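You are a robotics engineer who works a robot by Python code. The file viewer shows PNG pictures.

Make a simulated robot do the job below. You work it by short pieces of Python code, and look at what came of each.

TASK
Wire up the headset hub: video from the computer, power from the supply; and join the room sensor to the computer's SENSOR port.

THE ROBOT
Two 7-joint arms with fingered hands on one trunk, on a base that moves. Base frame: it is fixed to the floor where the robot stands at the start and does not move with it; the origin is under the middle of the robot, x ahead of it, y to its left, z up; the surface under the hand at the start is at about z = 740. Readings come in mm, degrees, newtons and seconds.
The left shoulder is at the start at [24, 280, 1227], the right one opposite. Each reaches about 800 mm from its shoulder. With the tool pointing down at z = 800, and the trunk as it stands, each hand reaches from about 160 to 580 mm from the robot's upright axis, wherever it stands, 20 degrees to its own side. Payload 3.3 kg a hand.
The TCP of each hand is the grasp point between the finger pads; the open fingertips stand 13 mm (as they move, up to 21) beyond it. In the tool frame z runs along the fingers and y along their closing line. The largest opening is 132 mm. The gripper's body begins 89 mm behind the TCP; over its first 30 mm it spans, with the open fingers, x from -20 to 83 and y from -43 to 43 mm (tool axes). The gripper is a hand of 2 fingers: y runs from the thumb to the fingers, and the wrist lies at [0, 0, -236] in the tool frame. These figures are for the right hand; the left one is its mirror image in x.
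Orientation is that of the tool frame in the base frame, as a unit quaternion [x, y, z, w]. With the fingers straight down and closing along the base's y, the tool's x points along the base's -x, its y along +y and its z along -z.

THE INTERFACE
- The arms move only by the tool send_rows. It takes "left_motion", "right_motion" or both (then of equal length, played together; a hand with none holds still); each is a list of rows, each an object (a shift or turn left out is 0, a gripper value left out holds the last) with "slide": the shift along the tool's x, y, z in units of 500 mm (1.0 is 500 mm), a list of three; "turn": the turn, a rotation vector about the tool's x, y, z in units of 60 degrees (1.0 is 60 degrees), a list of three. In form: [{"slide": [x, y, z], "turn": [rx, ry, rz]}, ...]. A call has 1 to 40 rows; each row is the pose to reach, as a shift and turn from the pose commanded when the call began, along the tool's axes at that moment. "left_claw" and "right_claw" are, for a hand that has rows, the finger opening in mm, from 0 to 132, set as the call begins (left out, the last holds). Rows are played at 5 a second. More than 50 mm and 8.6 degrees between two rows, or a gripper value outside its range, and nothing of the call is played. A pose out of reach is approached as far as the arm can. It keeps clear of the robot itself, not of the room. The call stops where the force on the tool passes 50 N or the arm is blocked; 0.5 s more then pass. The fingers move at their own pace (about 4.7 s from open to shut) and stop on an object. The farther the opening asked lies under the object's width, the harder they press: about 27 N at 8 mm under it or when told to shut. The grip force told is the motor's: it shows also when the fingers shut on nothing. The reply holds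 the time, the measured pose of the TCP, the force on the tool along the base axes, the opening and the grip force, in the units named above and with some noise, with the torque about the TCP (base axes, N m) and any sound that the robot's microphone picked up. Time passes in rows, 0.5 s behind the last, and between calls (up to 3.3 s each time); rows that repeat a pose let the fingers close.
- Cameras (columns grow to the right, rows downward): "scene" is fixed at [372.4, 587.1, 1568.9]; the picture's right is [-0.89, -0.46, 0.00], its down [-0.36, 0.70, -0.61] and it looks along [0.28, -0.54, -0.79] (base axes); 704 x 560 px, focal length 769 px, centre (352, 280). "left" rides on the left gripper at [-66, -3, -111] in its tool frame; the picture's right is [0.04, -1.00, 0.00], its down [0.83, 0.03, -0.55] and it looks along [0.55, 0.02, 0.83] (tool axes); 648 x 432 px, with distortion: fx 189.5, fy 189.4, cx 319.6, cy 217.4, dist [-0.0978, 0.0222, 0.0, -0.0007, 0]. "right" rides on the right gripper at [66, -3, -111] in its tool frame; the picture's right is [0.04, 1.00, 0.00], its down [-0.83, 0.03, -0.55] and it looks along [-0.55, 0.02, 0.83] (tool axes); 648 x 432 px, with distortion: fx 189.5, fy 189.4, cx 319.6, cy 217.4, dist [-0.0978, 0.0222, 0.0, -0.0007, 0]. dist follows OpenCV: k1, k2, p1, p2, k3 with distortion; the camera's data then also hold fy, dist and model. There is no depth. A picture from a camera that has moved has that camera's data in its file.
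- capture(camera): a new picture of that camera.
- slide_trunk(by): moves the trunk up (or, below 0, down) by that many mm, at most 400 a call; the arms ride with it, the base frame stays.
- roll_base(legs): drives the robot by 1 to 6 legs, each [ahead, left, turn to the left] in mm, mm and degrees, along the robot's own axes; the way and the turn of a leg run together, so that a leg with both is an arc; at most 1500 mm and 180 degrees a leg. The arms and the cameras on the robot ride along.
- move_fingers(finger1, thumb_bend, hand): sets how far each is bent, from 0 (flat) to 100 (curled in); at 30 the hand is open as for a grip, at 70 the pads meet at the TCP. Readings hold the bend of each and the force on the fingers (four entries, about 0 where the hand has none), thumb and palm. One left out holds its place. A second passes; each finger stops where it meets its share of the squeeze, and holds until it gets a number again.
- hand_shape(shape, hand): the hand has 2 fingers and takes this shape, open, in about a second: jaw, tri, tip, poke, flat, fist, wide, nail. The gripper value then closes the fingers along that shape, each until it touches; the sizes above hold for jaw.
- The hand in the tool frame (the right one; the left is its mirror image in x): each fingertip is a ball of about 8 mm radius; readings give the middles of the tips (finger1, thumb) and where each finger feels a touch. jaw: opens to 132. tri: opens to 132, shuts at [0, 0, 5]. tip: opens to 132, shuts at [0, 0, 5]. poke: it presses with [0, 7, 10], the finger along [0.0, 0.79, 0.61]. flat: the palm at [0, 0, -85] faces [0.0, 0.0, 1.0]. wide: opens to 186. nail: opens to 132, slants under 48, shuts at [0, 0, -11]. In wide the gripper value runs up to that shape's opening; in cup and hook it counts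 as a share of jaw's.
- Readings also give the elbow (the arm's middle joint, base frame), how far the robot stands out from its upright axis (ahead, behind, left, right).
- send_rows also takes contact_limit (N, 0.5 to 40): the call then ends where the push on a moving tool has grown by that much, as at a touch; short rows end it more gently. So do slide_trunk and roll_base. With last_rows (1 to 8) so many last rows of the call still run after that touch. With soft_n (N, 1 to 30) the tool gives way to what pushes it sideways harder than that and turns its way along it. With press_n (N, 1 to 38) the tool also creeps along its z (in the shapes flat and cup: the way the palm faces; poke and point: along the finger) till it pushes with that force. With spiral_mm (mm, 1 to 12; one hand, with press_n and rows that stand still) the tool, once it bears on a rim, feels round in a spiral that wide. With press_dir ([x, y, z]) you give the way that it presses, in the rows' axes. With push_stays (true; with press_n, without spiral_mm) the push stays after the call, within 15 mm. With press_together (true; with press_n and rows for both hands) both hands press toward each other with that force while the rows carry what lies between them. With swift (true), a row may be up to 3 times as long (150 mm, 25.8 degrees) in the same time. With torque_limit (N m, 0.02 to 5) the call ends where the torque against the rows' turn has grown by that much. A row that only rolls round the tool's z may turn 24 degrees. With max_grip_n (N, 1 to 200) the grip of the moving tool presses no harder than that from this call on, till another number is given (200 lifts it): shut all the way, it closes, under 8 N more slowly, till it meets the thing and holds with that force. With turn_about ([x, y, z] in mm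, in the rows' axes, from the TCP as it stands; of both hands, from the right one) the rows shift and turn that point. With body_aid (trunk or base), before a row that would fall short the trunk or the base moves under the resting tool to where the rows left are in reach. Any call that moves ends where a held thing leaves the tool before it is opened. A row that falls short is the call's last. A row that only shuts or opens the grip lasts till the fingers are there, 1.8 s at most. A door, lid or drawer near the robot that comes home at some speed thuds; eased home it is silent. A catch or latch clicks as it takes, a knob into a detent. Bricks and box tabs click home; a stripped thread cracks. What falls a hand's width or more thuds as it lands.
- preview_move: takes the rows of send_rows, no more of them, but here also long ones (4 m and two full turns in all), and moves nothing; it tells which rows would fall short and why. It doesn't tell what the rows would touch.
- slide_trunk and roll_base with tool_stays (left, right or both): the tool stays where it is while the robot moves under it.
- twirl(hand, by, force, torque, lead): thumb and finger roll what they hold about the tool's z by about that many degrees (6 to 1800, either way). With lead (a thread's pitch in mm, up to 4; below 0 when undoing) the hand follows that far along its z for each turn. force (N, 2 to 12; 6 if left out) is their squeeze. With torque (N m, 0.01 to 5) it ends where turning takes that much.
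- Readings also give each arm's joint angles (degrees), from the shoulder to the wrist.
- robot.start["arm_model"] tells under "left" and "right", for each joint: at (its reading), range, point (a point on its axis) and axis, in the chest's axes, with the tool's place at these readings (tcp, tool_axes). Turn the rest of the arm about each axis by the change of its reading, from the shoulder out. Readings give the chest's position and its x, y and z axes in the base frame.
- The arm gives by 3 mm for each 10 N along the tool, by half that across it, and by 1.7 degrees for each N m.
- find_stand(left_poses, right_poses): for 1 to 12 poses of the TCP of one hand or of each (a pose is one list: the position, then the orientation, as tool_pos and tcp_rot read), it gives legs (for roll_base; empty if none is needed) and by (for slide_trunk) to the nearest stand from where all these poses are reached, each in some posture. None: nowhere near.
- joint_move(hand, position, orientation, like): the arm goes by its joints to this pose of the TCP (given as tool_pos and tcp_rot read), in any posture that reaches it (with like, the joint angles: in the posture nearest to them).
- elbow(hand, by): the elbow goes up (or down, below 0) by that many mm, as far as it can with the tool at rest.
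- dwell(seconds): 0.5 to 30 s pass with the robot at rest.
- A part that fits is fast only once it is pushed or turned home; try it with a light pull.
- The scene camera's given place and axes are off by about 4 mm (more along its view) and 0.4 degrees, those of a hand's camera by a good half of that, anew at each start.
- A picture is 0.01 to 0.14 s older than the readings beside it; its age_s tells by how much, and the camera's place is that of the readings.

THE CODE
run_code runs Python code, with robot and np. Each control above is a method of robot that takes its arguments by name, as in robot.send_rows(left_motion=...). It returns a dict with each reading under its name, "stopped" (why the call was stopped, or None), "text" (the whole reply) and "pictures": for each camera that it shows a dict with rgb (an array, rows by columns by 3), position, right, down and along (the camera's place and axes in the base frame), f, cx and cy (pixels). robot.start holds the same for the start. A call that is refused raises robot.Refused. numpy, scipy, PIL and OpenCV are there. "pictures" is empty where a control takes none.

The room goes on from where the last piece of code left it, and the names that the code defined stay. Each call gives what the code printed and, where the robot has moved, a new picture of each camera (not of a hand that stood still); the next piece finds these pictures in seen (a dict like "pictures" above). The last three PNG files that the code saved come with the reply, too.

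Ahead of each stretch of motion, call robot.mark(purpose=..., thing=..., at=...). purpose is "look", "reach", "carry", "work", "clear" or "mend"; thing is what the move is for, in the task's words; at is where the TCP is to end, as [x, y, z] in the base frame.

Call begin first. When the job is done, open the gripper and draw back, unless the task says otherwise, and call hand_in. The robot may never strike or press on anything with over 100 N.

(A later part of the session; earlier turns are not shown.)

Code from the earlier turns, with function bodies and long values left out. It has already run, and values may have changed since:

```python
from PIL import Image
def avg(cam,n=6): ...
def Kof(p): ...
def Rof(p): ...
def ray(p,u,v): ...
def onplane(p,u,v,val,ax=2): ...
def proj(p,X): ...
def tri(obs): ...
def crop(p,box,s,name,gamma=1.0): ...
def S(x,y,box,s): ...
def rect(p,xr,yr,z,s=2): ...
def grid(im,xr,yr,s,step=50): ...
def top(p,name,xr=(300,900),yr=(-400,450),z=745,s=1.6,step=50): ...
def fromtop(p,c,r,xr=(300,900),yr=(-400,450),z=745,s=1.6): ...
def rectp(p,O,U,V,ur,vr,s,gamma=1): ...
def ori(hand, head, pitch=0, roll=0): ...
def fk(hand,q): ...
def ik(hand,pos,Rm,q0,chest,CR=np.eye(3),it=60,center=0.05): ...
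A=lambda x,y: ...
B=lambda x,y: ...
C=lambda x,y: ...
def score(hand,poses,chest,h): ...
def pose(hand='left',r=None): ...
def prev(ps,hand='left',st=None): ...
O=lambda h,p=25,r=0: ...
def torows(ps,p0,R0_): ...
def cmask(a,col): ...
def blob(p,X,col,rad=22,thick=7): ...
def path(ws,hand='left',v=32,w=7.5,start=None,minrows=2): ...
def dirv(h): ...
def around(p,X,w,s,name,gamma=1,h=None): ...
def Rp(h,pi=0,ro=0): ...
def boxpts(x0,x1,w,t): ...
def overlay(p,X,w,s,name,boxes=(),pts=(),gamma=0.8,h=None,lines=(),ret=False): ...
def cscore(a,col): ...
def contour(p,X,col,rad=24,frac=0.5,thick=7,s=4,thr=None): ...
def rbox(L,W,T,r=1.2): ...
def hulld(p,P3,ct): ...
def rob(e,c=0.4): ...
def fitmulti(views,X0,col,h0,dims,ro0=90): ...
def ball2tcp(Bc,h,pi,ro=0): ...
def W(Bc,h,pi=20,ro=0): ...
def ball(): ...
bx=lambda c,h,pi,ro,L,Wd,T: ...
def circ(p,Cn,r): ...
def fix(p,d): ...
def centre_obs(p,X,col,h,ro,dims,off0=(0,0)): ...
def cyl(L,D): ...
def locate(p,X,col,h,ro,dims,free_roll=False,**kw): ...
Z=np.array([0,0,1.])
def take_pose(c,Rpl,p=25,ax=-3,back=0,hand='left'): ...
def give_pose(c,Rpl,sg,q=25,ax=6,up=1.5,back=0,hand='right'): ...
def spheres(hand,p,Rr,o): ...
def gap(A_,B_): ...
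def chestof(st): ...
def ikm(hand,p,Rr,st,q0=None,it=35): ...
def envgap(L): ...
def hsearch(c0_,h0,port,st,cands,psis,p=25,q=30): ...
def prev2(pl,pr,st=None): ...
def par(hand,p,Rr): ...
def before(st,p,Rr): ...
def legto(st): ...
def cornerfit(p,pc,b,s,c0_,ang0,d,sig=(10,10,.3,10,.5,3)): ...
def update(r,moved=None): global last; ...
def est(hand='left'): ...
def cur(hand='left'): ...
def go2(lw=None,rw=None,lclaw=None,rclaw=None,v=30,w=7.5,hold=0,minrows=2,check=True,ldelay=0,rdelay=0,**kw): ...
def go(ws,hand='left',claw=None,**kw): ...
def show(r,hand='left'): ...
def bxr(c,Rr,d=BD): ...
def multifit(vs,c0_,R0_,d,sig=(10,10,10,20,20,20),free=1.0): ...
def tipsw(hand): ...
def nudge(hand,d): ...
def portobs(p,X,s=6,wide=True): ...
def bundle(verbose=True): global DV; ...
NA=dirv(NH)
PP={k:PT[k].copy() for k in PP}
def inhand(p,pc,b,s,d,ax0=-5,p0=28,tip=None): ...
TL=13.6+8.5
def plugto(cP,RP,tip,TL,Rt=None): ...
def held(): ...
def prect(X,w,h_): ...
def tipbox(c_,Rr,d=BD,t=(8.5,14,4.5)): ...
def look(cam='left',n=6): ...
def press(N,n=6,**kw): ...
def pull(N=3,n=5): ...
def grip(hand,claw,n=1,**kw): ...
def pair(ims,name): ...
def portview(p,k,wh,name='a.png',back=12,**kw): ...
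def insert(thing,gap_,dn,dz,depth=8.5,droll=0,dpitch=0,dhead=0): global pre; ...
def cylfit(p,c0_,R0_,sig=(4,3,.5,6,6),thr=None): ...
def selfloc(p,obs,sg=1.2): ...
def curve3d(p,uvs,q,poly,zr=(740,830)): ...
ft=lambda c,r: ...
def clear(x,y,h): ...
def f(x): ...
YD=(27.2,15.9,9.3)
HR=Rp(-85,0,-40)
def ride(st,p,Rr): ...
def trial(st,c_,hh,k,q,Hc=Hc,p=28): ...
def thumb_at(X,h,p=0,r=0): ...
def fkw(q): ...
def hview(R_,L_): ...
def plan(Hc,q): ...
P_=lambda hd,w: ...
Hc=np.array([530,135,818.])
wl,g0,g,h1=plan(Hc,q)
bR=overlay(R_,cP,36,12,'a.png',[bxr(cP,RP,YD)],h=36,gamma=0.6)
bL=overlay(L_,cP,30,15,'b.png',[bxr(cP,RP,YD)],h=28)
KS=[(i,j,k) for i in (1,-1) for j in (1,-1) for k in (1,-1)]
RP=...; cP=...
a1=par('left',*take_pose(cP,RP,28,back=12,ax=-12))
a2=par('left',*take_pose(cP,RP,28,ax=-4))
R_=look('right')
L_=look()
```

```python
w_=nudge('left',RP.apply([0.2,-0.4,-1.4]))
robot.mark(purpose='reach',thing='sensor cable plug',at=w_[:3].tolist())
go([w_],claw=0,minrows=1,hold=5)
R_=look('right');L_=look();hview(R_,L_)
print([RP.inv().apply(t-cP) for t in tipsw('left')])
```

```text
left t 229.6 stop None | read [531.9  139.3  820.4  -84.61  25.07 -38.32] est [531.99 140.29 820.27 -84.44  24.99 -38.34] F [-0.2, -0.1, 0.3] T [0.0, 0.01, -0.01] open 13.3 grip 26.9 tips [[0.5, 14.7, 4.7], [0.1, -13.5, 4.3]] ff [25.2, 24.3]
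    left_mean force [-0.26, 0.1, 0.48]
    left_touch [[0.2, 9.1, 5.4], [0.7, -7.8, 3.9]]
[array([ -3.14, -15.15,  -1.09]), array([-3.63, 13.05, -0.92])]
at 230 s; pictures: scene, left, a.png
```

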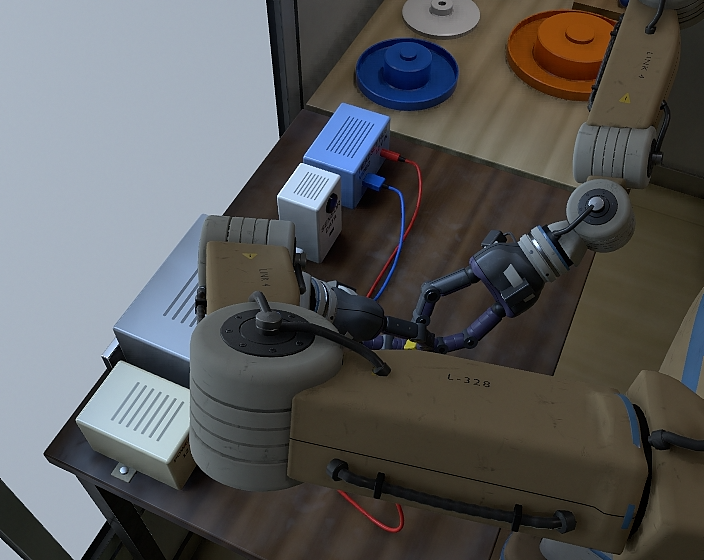

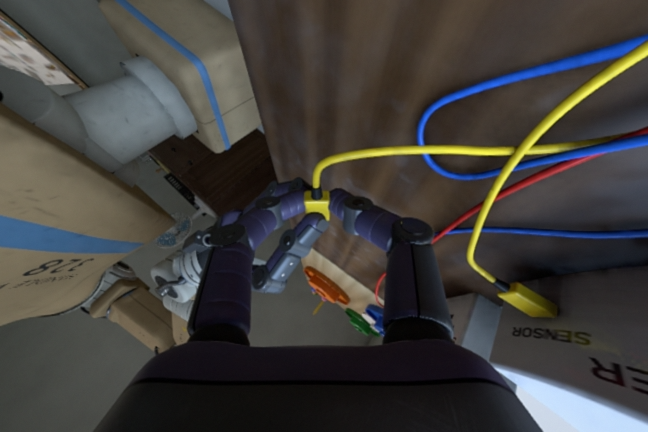

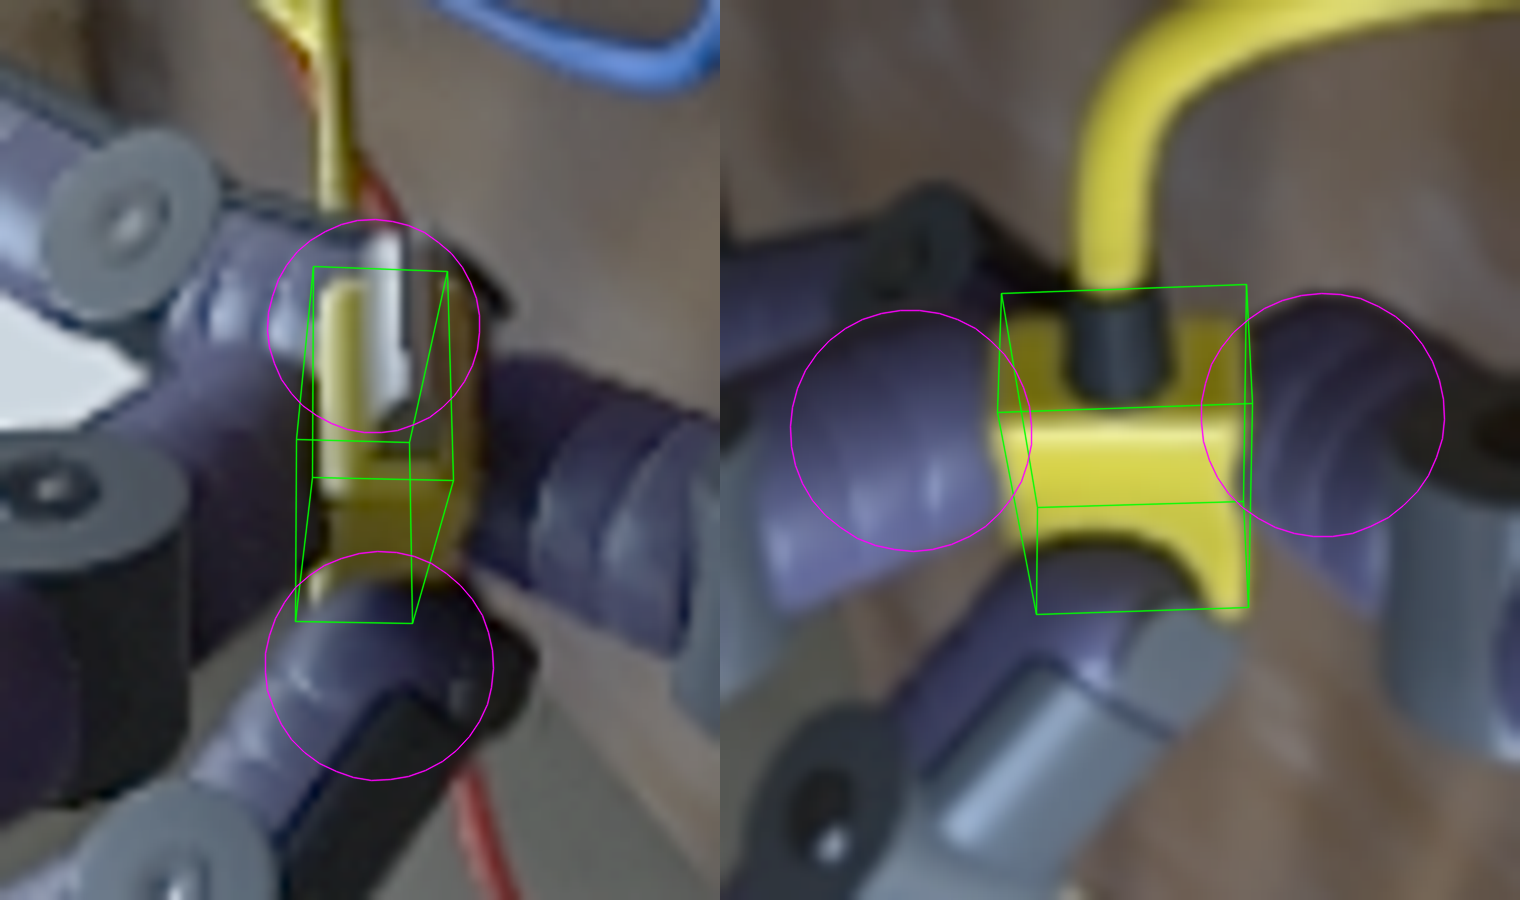

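```python
cP2=cP+RP.apply([2.0,-0.5,-0.4]);pl_,Rl_=est();cT=Rl_.inv().apply(cP2-pl_);RT=Rl_.inv()*RP;HD=YD;print(cT)
w2=plugto(cP2,RP,PP['se_data']-12*NA,TL);print(w2)
c_=cur('right');rw=[c_+[-3.5,-28,7,0,0,0],c_+[-10,-66,14,0,0,0],[478,-70,850,72,35,-25]]
lw=[[585,85,825,-45,26,-19],[625,35,812,-15,25,-6]]
pl=[est('left')]*8+path(lw,'left',18,6);pr=[est('right')]*3+path(rw,'right',18,6);N=max(len(pl),len(pr));print(len(pl),len(pr))
pl+=[pl[-1]]*(N-len(pl));pr+=[pr[-1]]*(N-len(pr))
print([round(gap(spheres('left',*a,13),spheres('right',*b_,22)),1) for a,b_ in zip(pl,pr)])
print([round(envgap(spheres('left',*a,13))) for a in pl],[round(envgap(spheres('right',*a,22))) for a in pr])
print(prev2(pl+[P_('left',w2),P_('left',w2+np.r_[22*NA,0,0,0])],pr+[P_('right',[440,-130,865,55,35,-10])]*2))
print(envgap(spheres('left',*P_('left',w2+np.r_[21*NA,0,0,0]),13)))
```

```text
[5.34 0.04 6.49]
[670.94  -5.03 775.84   2.86  28.01   0.01]
23 17
[np.float64(6.8), np.float64(6.8), np.float64(6.8), np.float64(9.1), np.float64(17.7), np.float64(32.1), np.float64(48.1), np.float64(64.7), np.float64(78.4), np.float64(88.6), np.float64(97.6), np.float64(106.7), np.float64(116.4), np.float64(125.3), np.float64(133.4), np.float64(136.3), np.float64(133.7), np.float64(124.9), np.float64(116.2), np.float64(108.9), np.float64(103.9), np.float64(102.1), np.float64(101.8)]
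[58, 58, 58, 58, 58, 58, 58, 58, 59, 61, 63, 64, 65, 66, 66, 67, 67, 67, 65, 63, 60, 58, 57] [50, 50, 50, 51, 55, 58, 62, 64, 67, 70, 74, 77, 81, 85, 87, 89, 89, 89, 89, 89, 89, 89, 89]
right hand would fall short: row 24 (row 24: joint 4 at its end (1 is at the shoulder); short by 8.0 mm and 2.0 degrees; the last pose is in reach with the trunk moved by 50.0 mm; with body_aid the robot looks for a place from which the rows are in reach)
left fingertips at the last pose, as now bent (base frame): [[696.0, -17.0, 771.0], [694.0, 10.0, 772.0]]
right fingertips at the last pose, as now bent (base frame): [[434.0, -121.0, 860.0], [449.0, -132.0, 864.0]]
4.291038790433436
at 230 s; pictures: scene
```

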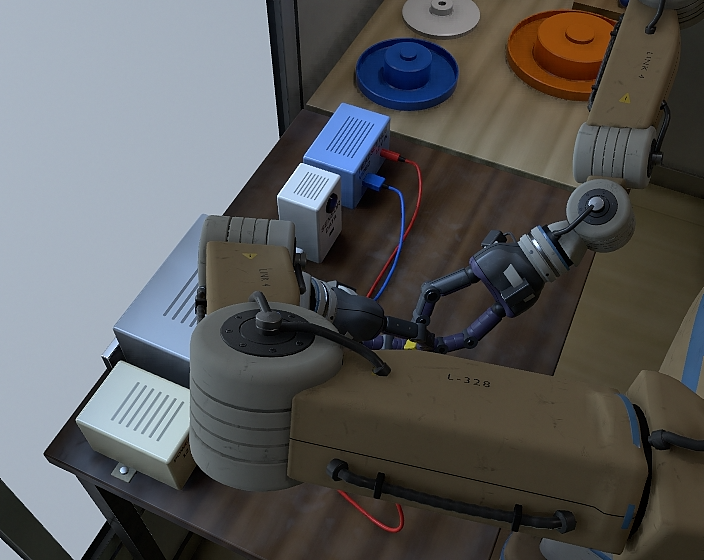

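```python
robot.mark(purpose='carry',thing='sensor cable plug',at=w2[:3].tolist())
r=go2(lw,rw,rclaw=22,ldelay=8,rdelay=3,v=18,w=6)
L_=look();Image.fromarray(L_['rgb']).resize((1296,864),Image.BICUBIC).save('a.png')
b=overlay(L_,held()[0],30,14,'b.png',[bxr(*held(),HD)],h=32)
```

```text
left t 236.0 stop None | read [625.3   34.9  811.5  -15.2   25.04  -5.85] est [625.22  34.93 811.63 -15.15  25.03  -5.89] F [0.2, 0.0, -0.2] T [-0.01, 0.0, -0.02] open 13.3 grip 26.7 tips [[0.5, 14.7, 4.7], [0.1, -13.5, 4.3]] ff [24.7, 24.8]
    left_touch [[0.3, 8.7, 5.3], [-0.3, -8.0, 4.8]]
right t 236.0 stop None | read [478.5  -68.   851.3   71.91  35.42 -24.93] est [478.36 -68.57 850.93  71.94  35.3  -24.95] F [-0.6, -0.7, -0.3] T [0.0, 0.02, -0.01] open 21.4 grip 0.0 tips [[0.2, 18.6, 4.7], [-0.3, -19.5, 5.2]] ff [0.0, 0.1]
b.png (287, 173, 347, 237) 14
at 236 s; pictures: scene, right, left, a.png, b.png
```

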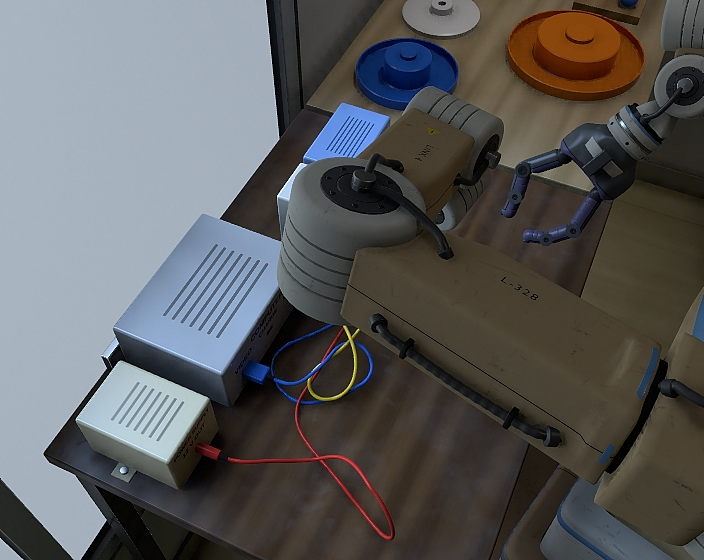

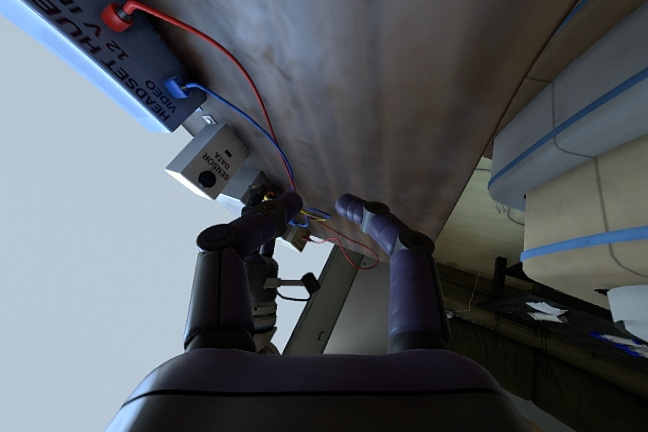

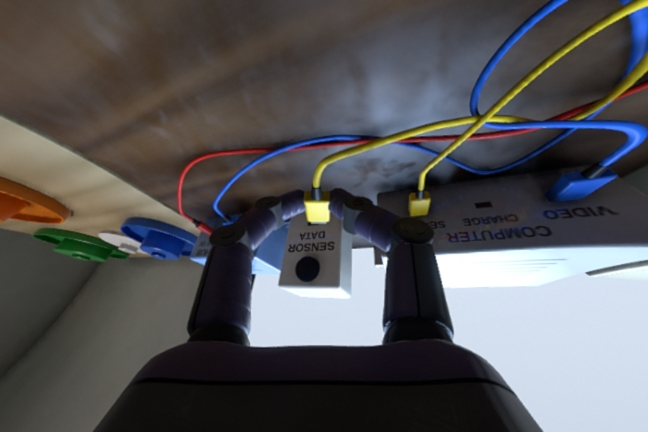

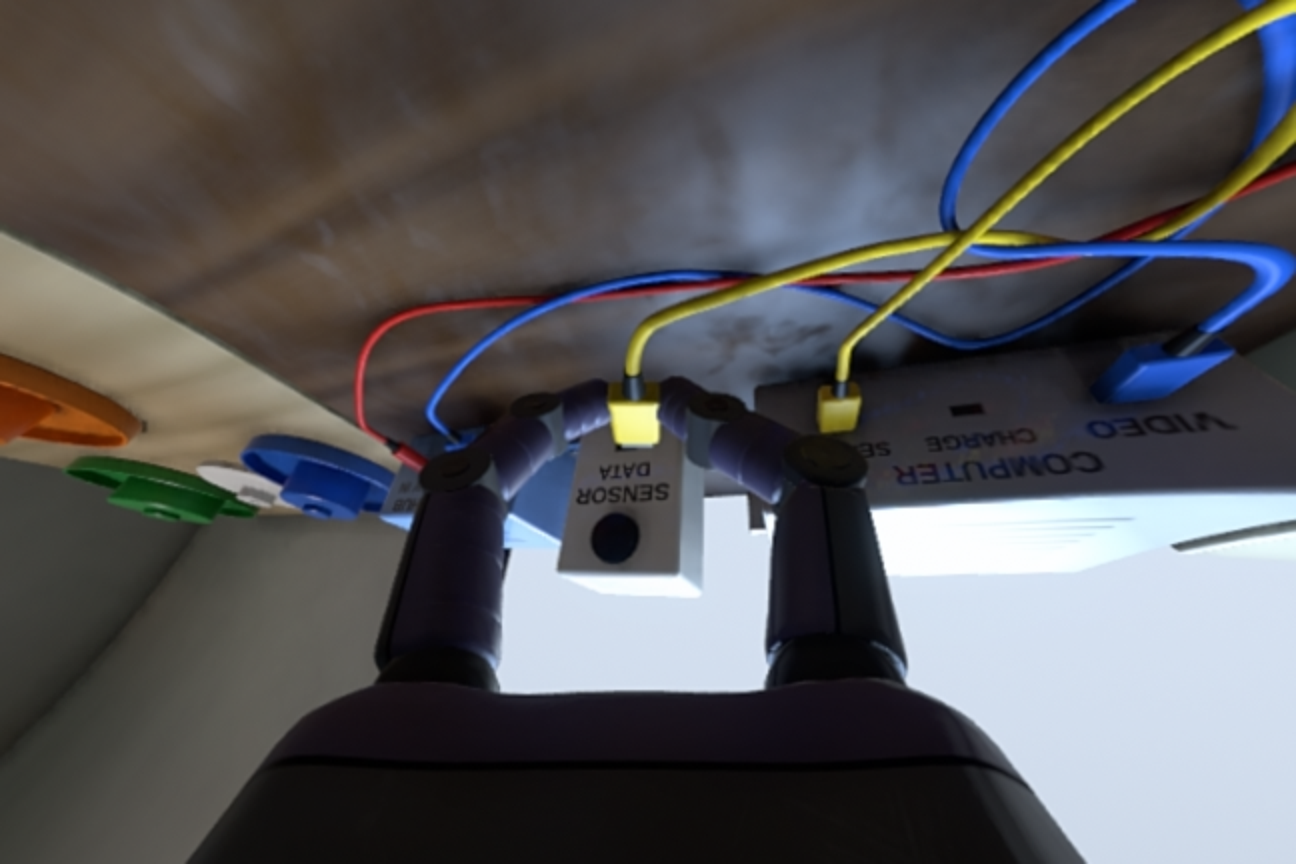

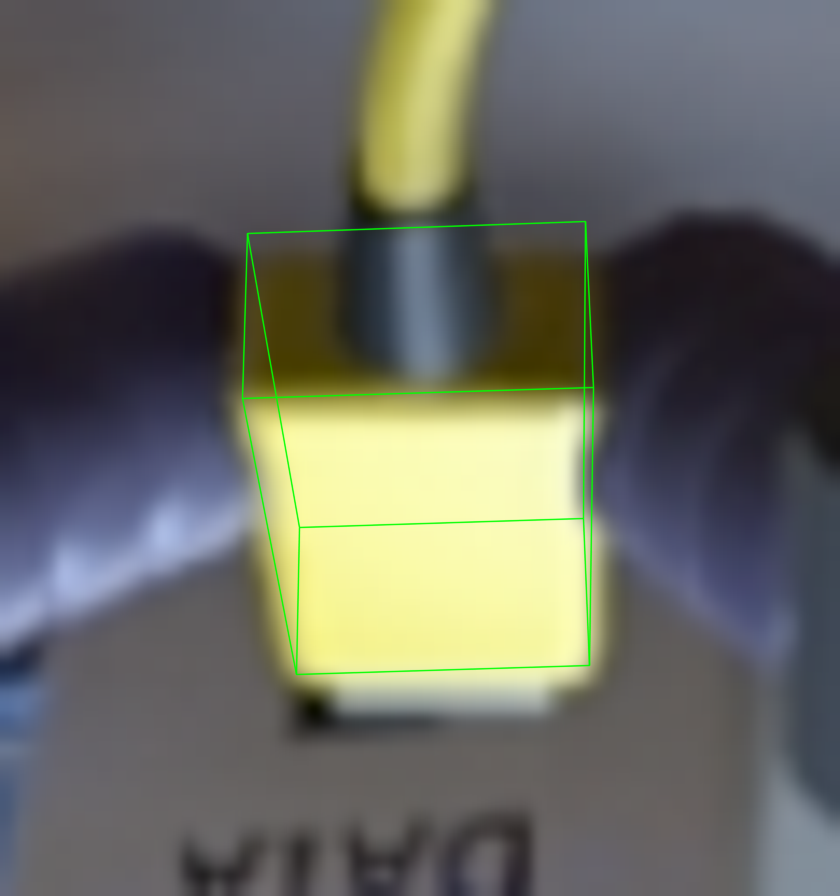

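```python
robot.mark(purpose='carry',thing='sensor cable plug',at=w2[:3].tolist())
go([[654,3,792,-2,27,-1.5],w2],v=12,w=5)
p=look(); portview(p,'se_data',(13.5,5.9),back=20)
```

```text
left t 238.4 stop None | read [669.5   -5.   775.     2.95  27.91  -0.02] est [670.18  -5.02 775.4    2.9   27.95  -0.01] F [-0.1, 0.4, 0.2] T [-0.01, -0.03, -0.02] open 13.3 grip 27.5 tips [[0.5, 14.7, 4.7], [0.1, -13.5, 4.3]] ff [24.7, 25.0]
    left_touch [[0.7, 9.0, 5.0], [-0.4, -9.1, 3.9]]
at 239 s; pictures: scene, left, a.png
```

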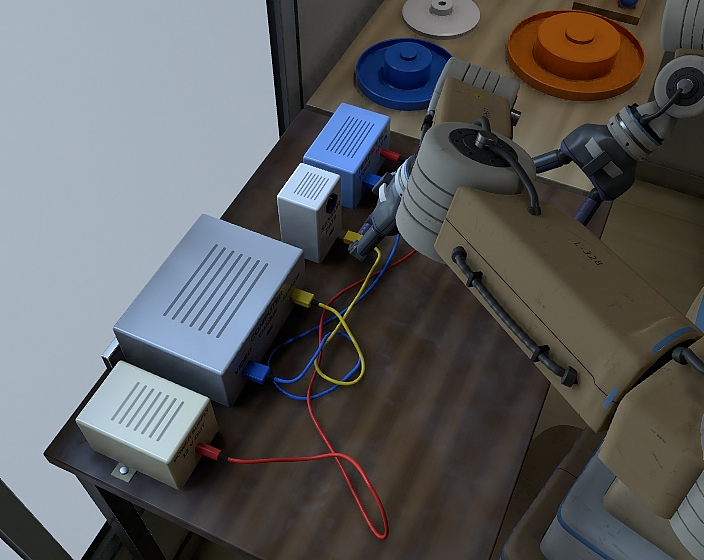

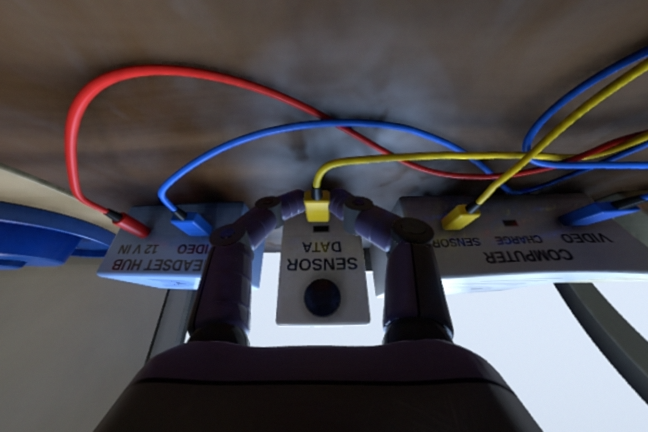

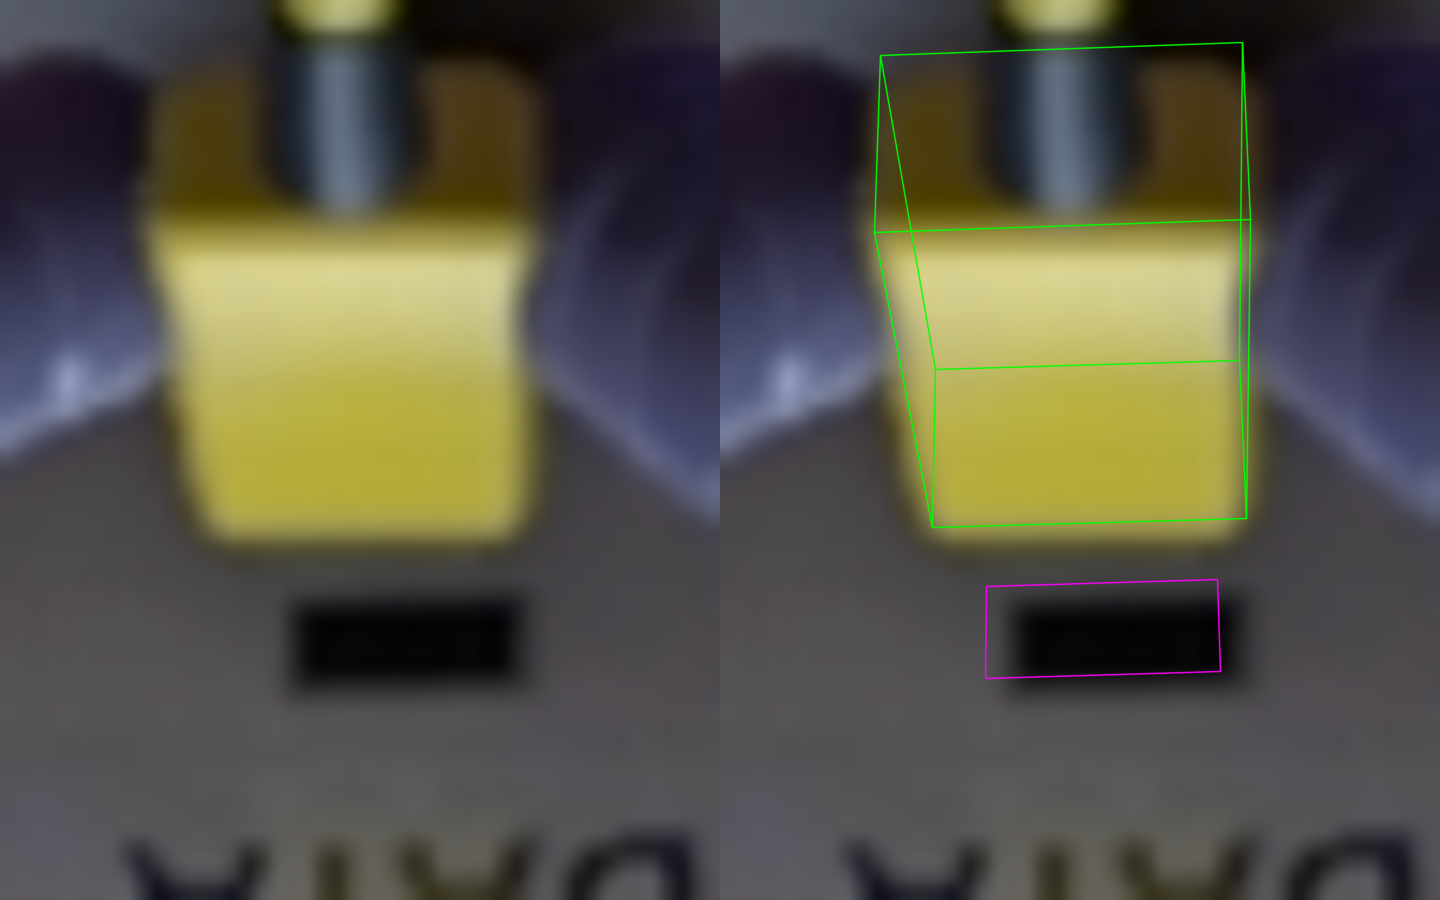

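```python
S0=look('scene')
d=insert('sensor cable plug',12.7,1.5,0.6)
p=look(); portview(p,'se_data',(13.5,5.9),back=12)
S1=look('scene');pair([overlay(S_,PP['se_data']+[20,0,20],65,5,'',h=65,gamma=0.6,ret=True) for S_ in (S0,S1)],'b.png')
```

```text
left t 240.9 stop stopped in row 9 (left hand): the force on the tool changed by as much as was asked; the commanded pose now lies on the row's line, as far along as the tool got | read [685.8   -2.5  776.9    2.83  27.54   0.01] est [685.65  -2.52 776.89   2.84  27.55   0.01] F [-2.5, 0.4, -1.2] T [-0.03, -0.04, -0.04] open 13.3 grip 27.4 tips [[0.5, 14.7, 4.7], [0.1, -13.5, 4.3]] ff [25.0, 25.0]
    left_touch [[-0.4, 8.6, 5.0], [-0.4, -7.9, 4.0]]
    stopped in row 9 (left hand) the force on the tool changed by as much as was asked; the commanded pose now lies on the row's line, as far along as the tool got
in by 2.8682590933392276
at 241 s; pictures: scene, left, a.png, b.png
```

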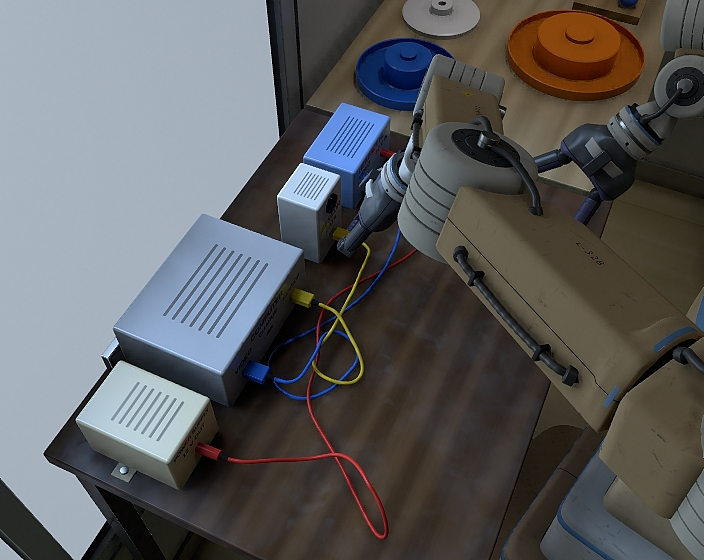

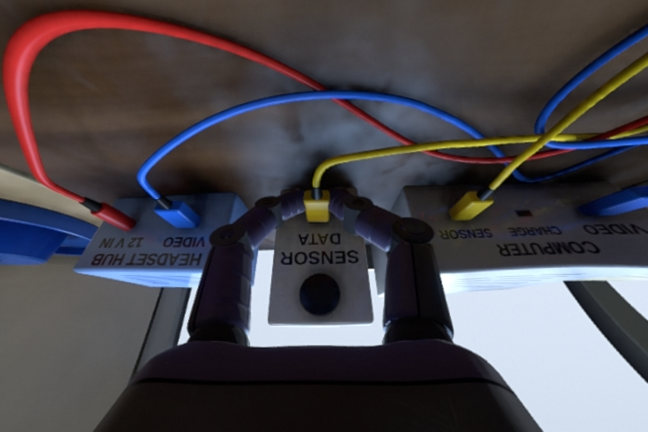

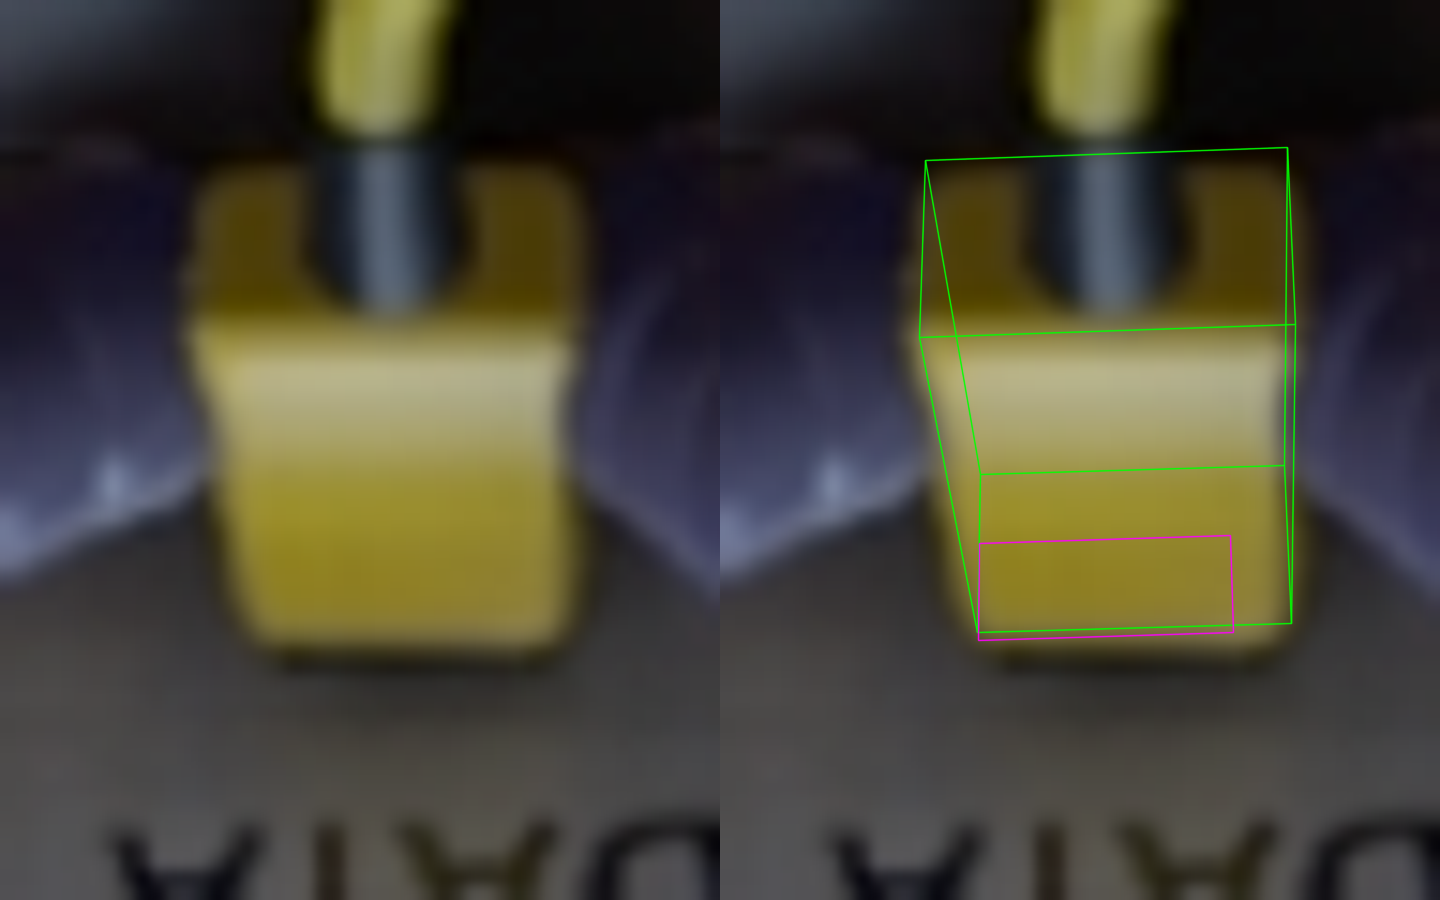

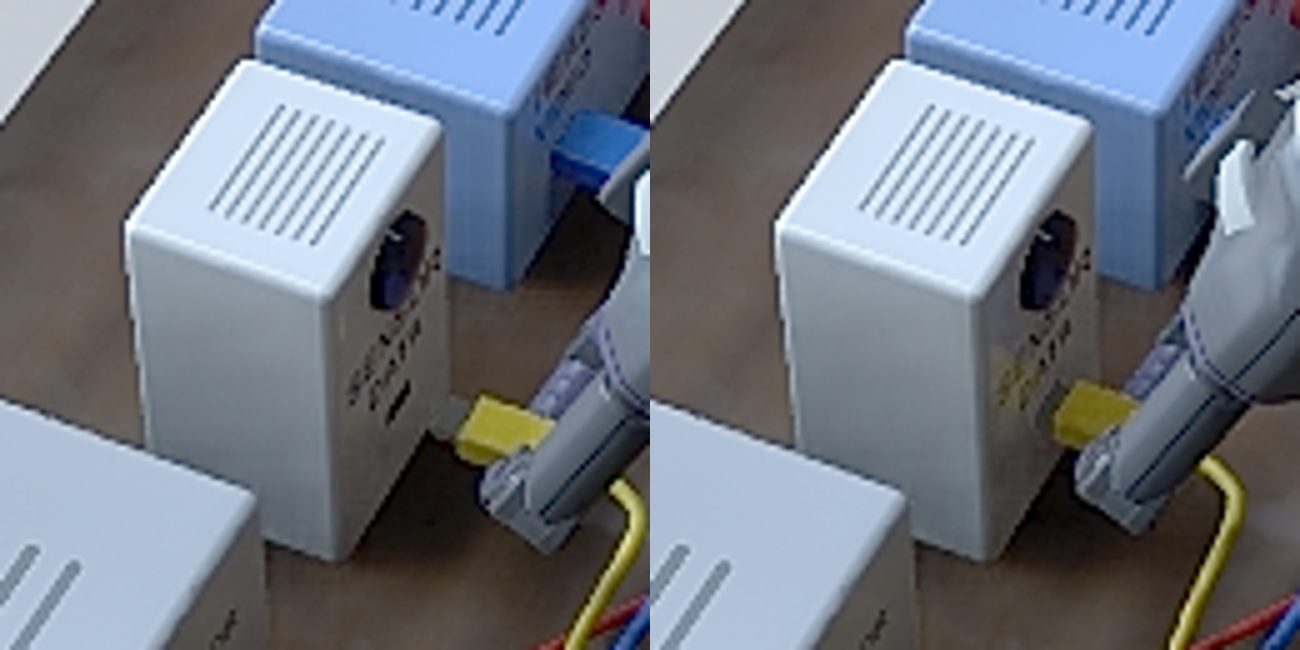

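```python
press(20,5)
p=look(); portview(p,'se_data',(13.5,5.9),back=12)
S1=look('scene');pair([overlay(S_,PP['se_data']+[20,0,20],65,5,'',h=65,gamma=0.6,ret=True) for S_ in (S0,S1)],'b.png')
```

```text
left t 242.2 stop None | read [692.5   -3.4  776.4    2.64  26.96   0.19] est [692.43  -3.39 776.4    2.64  26.97   0.19] F [-15.7, 2.3, 1.2] T [0.04, 0.11, -0.01] open 13.1 grip 27.1 tips [[0.5, 14.7, 4.7], [0.1, -13.5, 4.3]] ff [25.0, 28.7]
    left_mean force [-11.25, 1.14, -0.27]
    left_touch [[-0.7, 8.6, 3.6], [-0.3, -7.3, 3.7]]
    heard snap
went [ 9.6  -1.02  0.41]
at 242 s; pictures: scene, left, a.png, b.png
```

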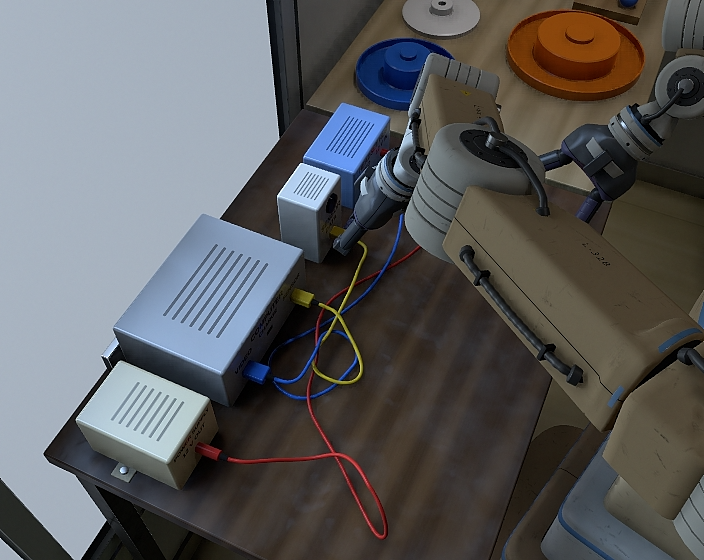

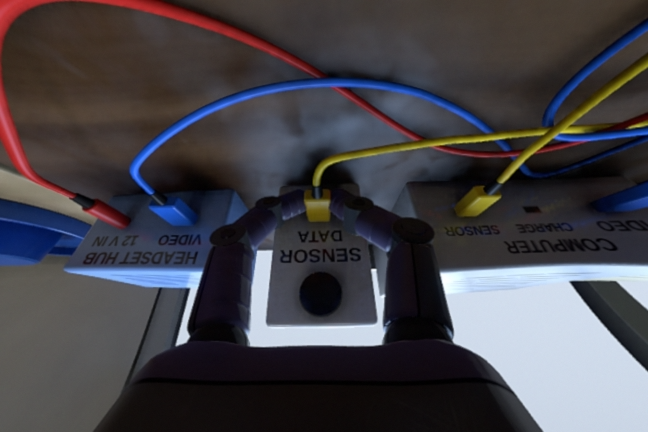

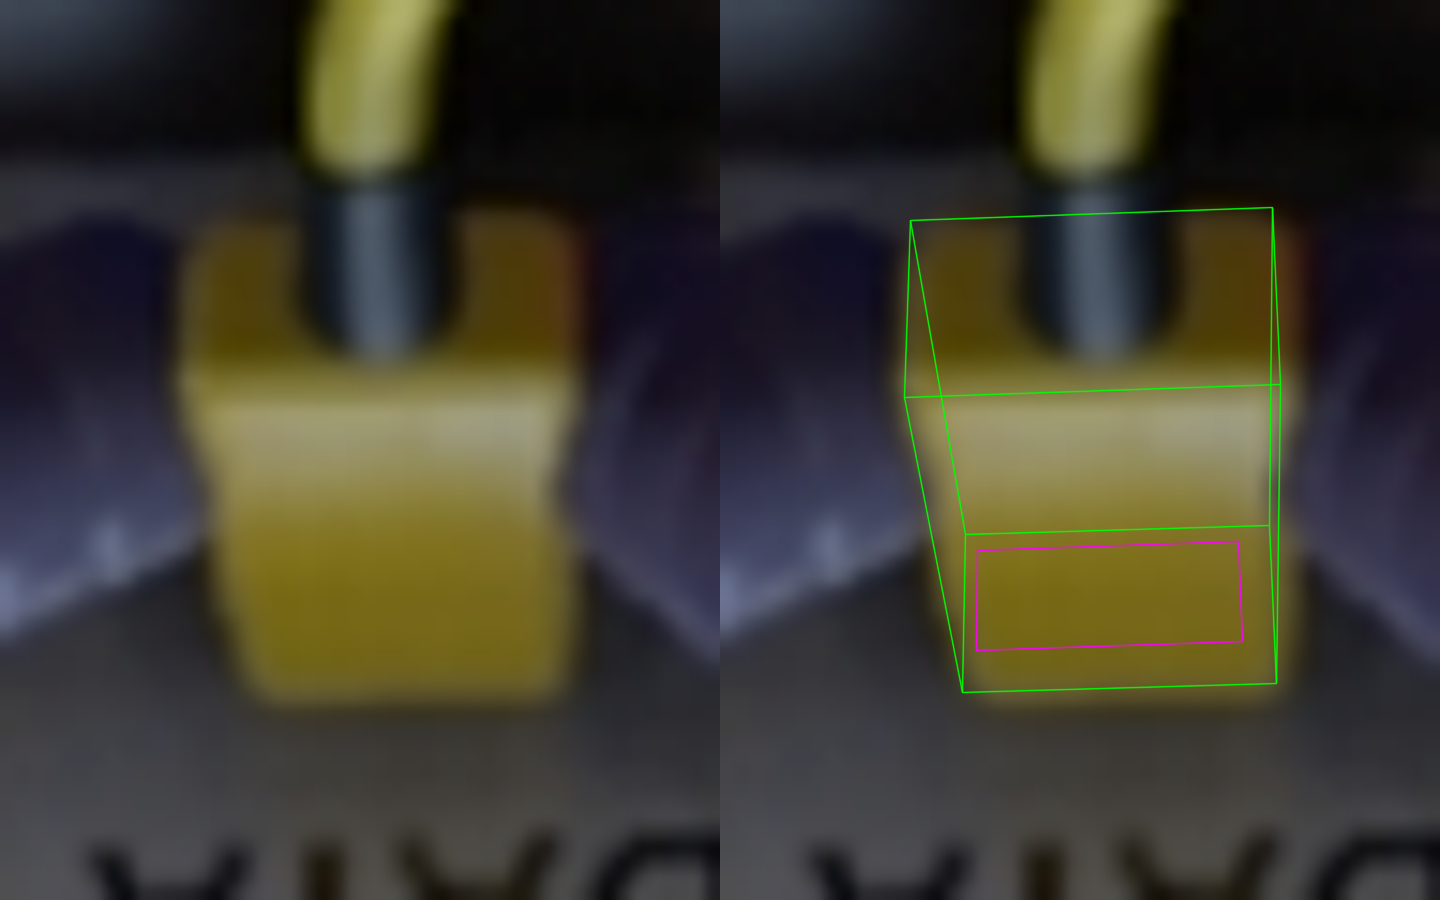

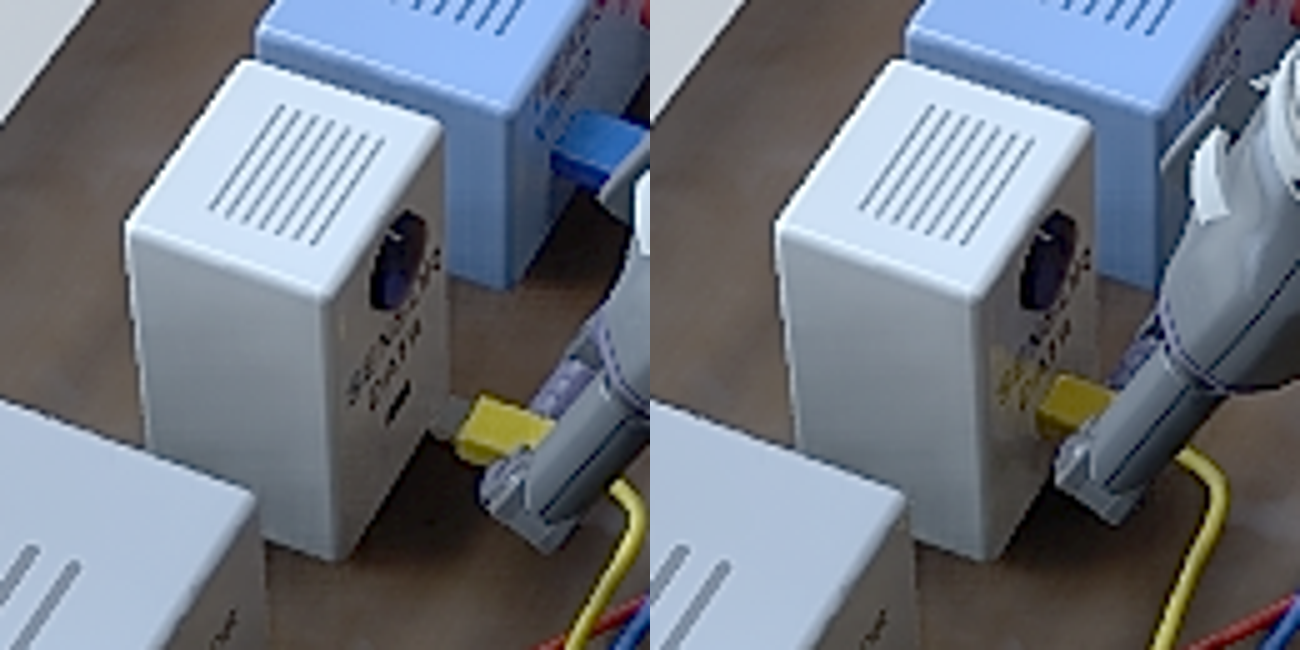

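```python
pull(2)
S2=look('scene');pair([overlay(S_,PP['se_data'],30,11,'',h=30,gamma=0.6,ret=True) for S_ in (S1,S2)],'b.png')
up_=nudge('left',-12*NA+36*Z);fin=[575,20,880,0,28,0]
pl=path([up_,fin],'left',20,6);print(prev(pl,'left'),[round(gap(spheres('left',*a,36),spheres('right',*est('right'),22))) for a in pl],[round(envgap(spheres('left',*a,36))) for a in pl])
```

```text
left t 243.4 stop None | read [688.4   -1.5  777.5    2.92  28.01  -0.14] est [688.44  -1.52 777.49   2.92  28.    -0.13] F [5.7, -1.1, -0.5] T [0.01, 0.02, -0.06] open 13.1 grip 27.0 tips [[0.5, 14.7, 4.7], [0.1, -13.5, 4.3]] ff [26.1, 23.8]
    left_mean force [0.86, -0.33, 0.01]
    left_touch [[0.1, 8.8, 5.6], [0.1, -7.5, 3.5]]
went [5.71 1.05 1.49]
every row is in reach
left fingertips at the last pose, as now bent (base frame): [[577.0, 5.0, 875.0], [576.0, 32.0, 876.0]] [59, 57, 55, 54, 56, 62, 69, 77, 67, 62, 60] [9, 13, 20, 30, 43, 57, 73, 90, 107, 119, 125]
at 243 s; pictures: scene, b.png
```

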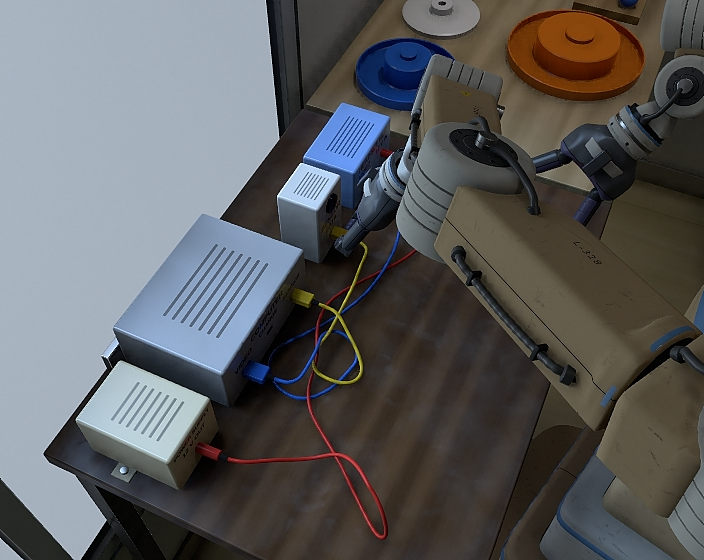

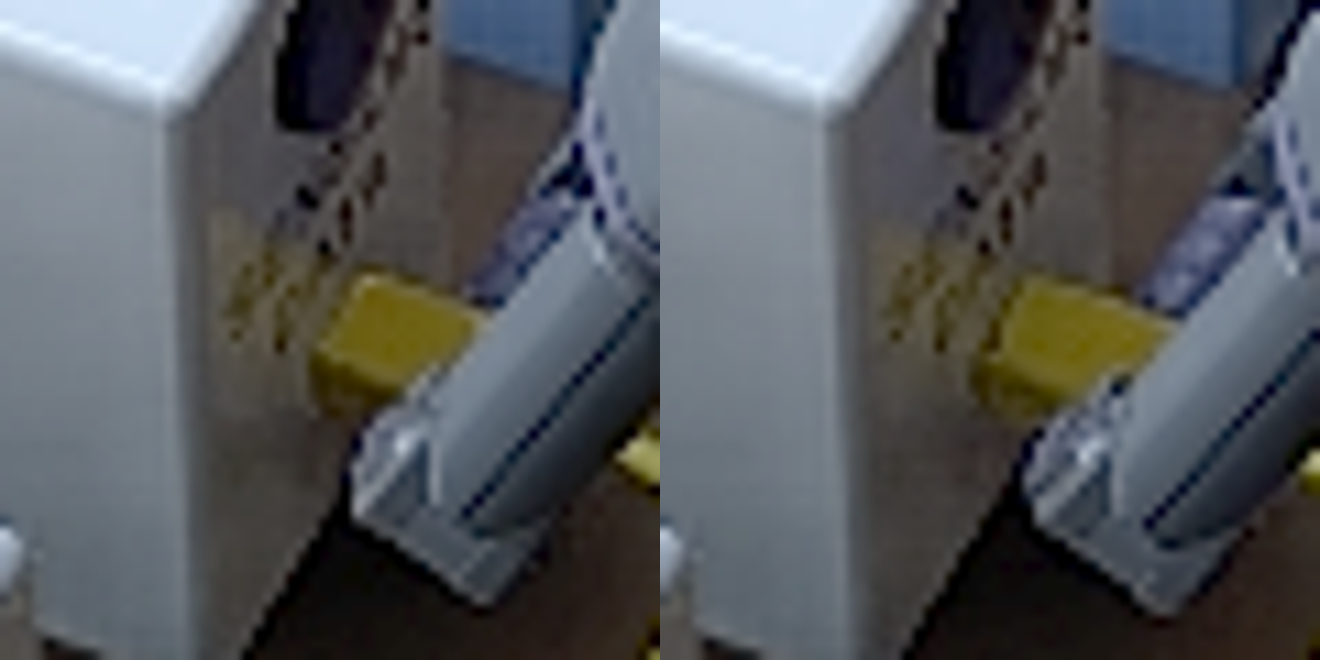

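```python
fin=[570,40,900,0,28,0];rfin=[475,-125,880,62,33,-15]
robot.mark(purpose='clear',thing='sensor cable plug',at=fin[:3])
r=go2([up_,fin],[rfin],lclaw=60,rclaw=60,ldelay=3,rdelay=4,v=20,w=6)
L_=look();S_=look('scene');R_=look('right')
keys=['ps','pc_video','pc_sensor','se_data','hub_video','hub_12']
Image.fromarray(np.vstack([np.hstack([overlay(S_,PP[k]-10*NA,26,8,'',h=24,gamma=0.6,ret=True) for k in keys[i:i+3]]) for i in (0,3)])).save('a.png')
Image.fromarray(L_['rgb'][::-1,::-1]).crop((90,150,560,350)).resize((1645,700),Image.BICUBIC).save('b.png')
```

```text
left t 248.4 stop None | read [570.5   38.2  900.7    0.28  27.88   0.17] est [570.35  38.73 900.49   0.2   27.91   0.12] F [-0.4, -0.2, 0.1] T [0.03, -0.04, 0.02] open 59.6 grip 0.1 tips [[0.3, 38.2, 4.7], [0.2, -37.8, 4.4]] ff [0.0, 0.0]
right t 248.4 stop None | read [ 473.9  -126.4   879.8    62.04   33.23  -15.12] est [ 474.65 -125.44  879.94   62.01   33.07  -15.04] F [0.0, -0.7, -0.2] T [0.0, 0.01, 0.05] open 59.5 grip 0.0 tips [[0.0, 38.0, 6.1], [0.1, -38.9, 5.7]] ff [0.0, 0.0]
at 248 s; pictures: scene, right, left, a.png, b.png
```

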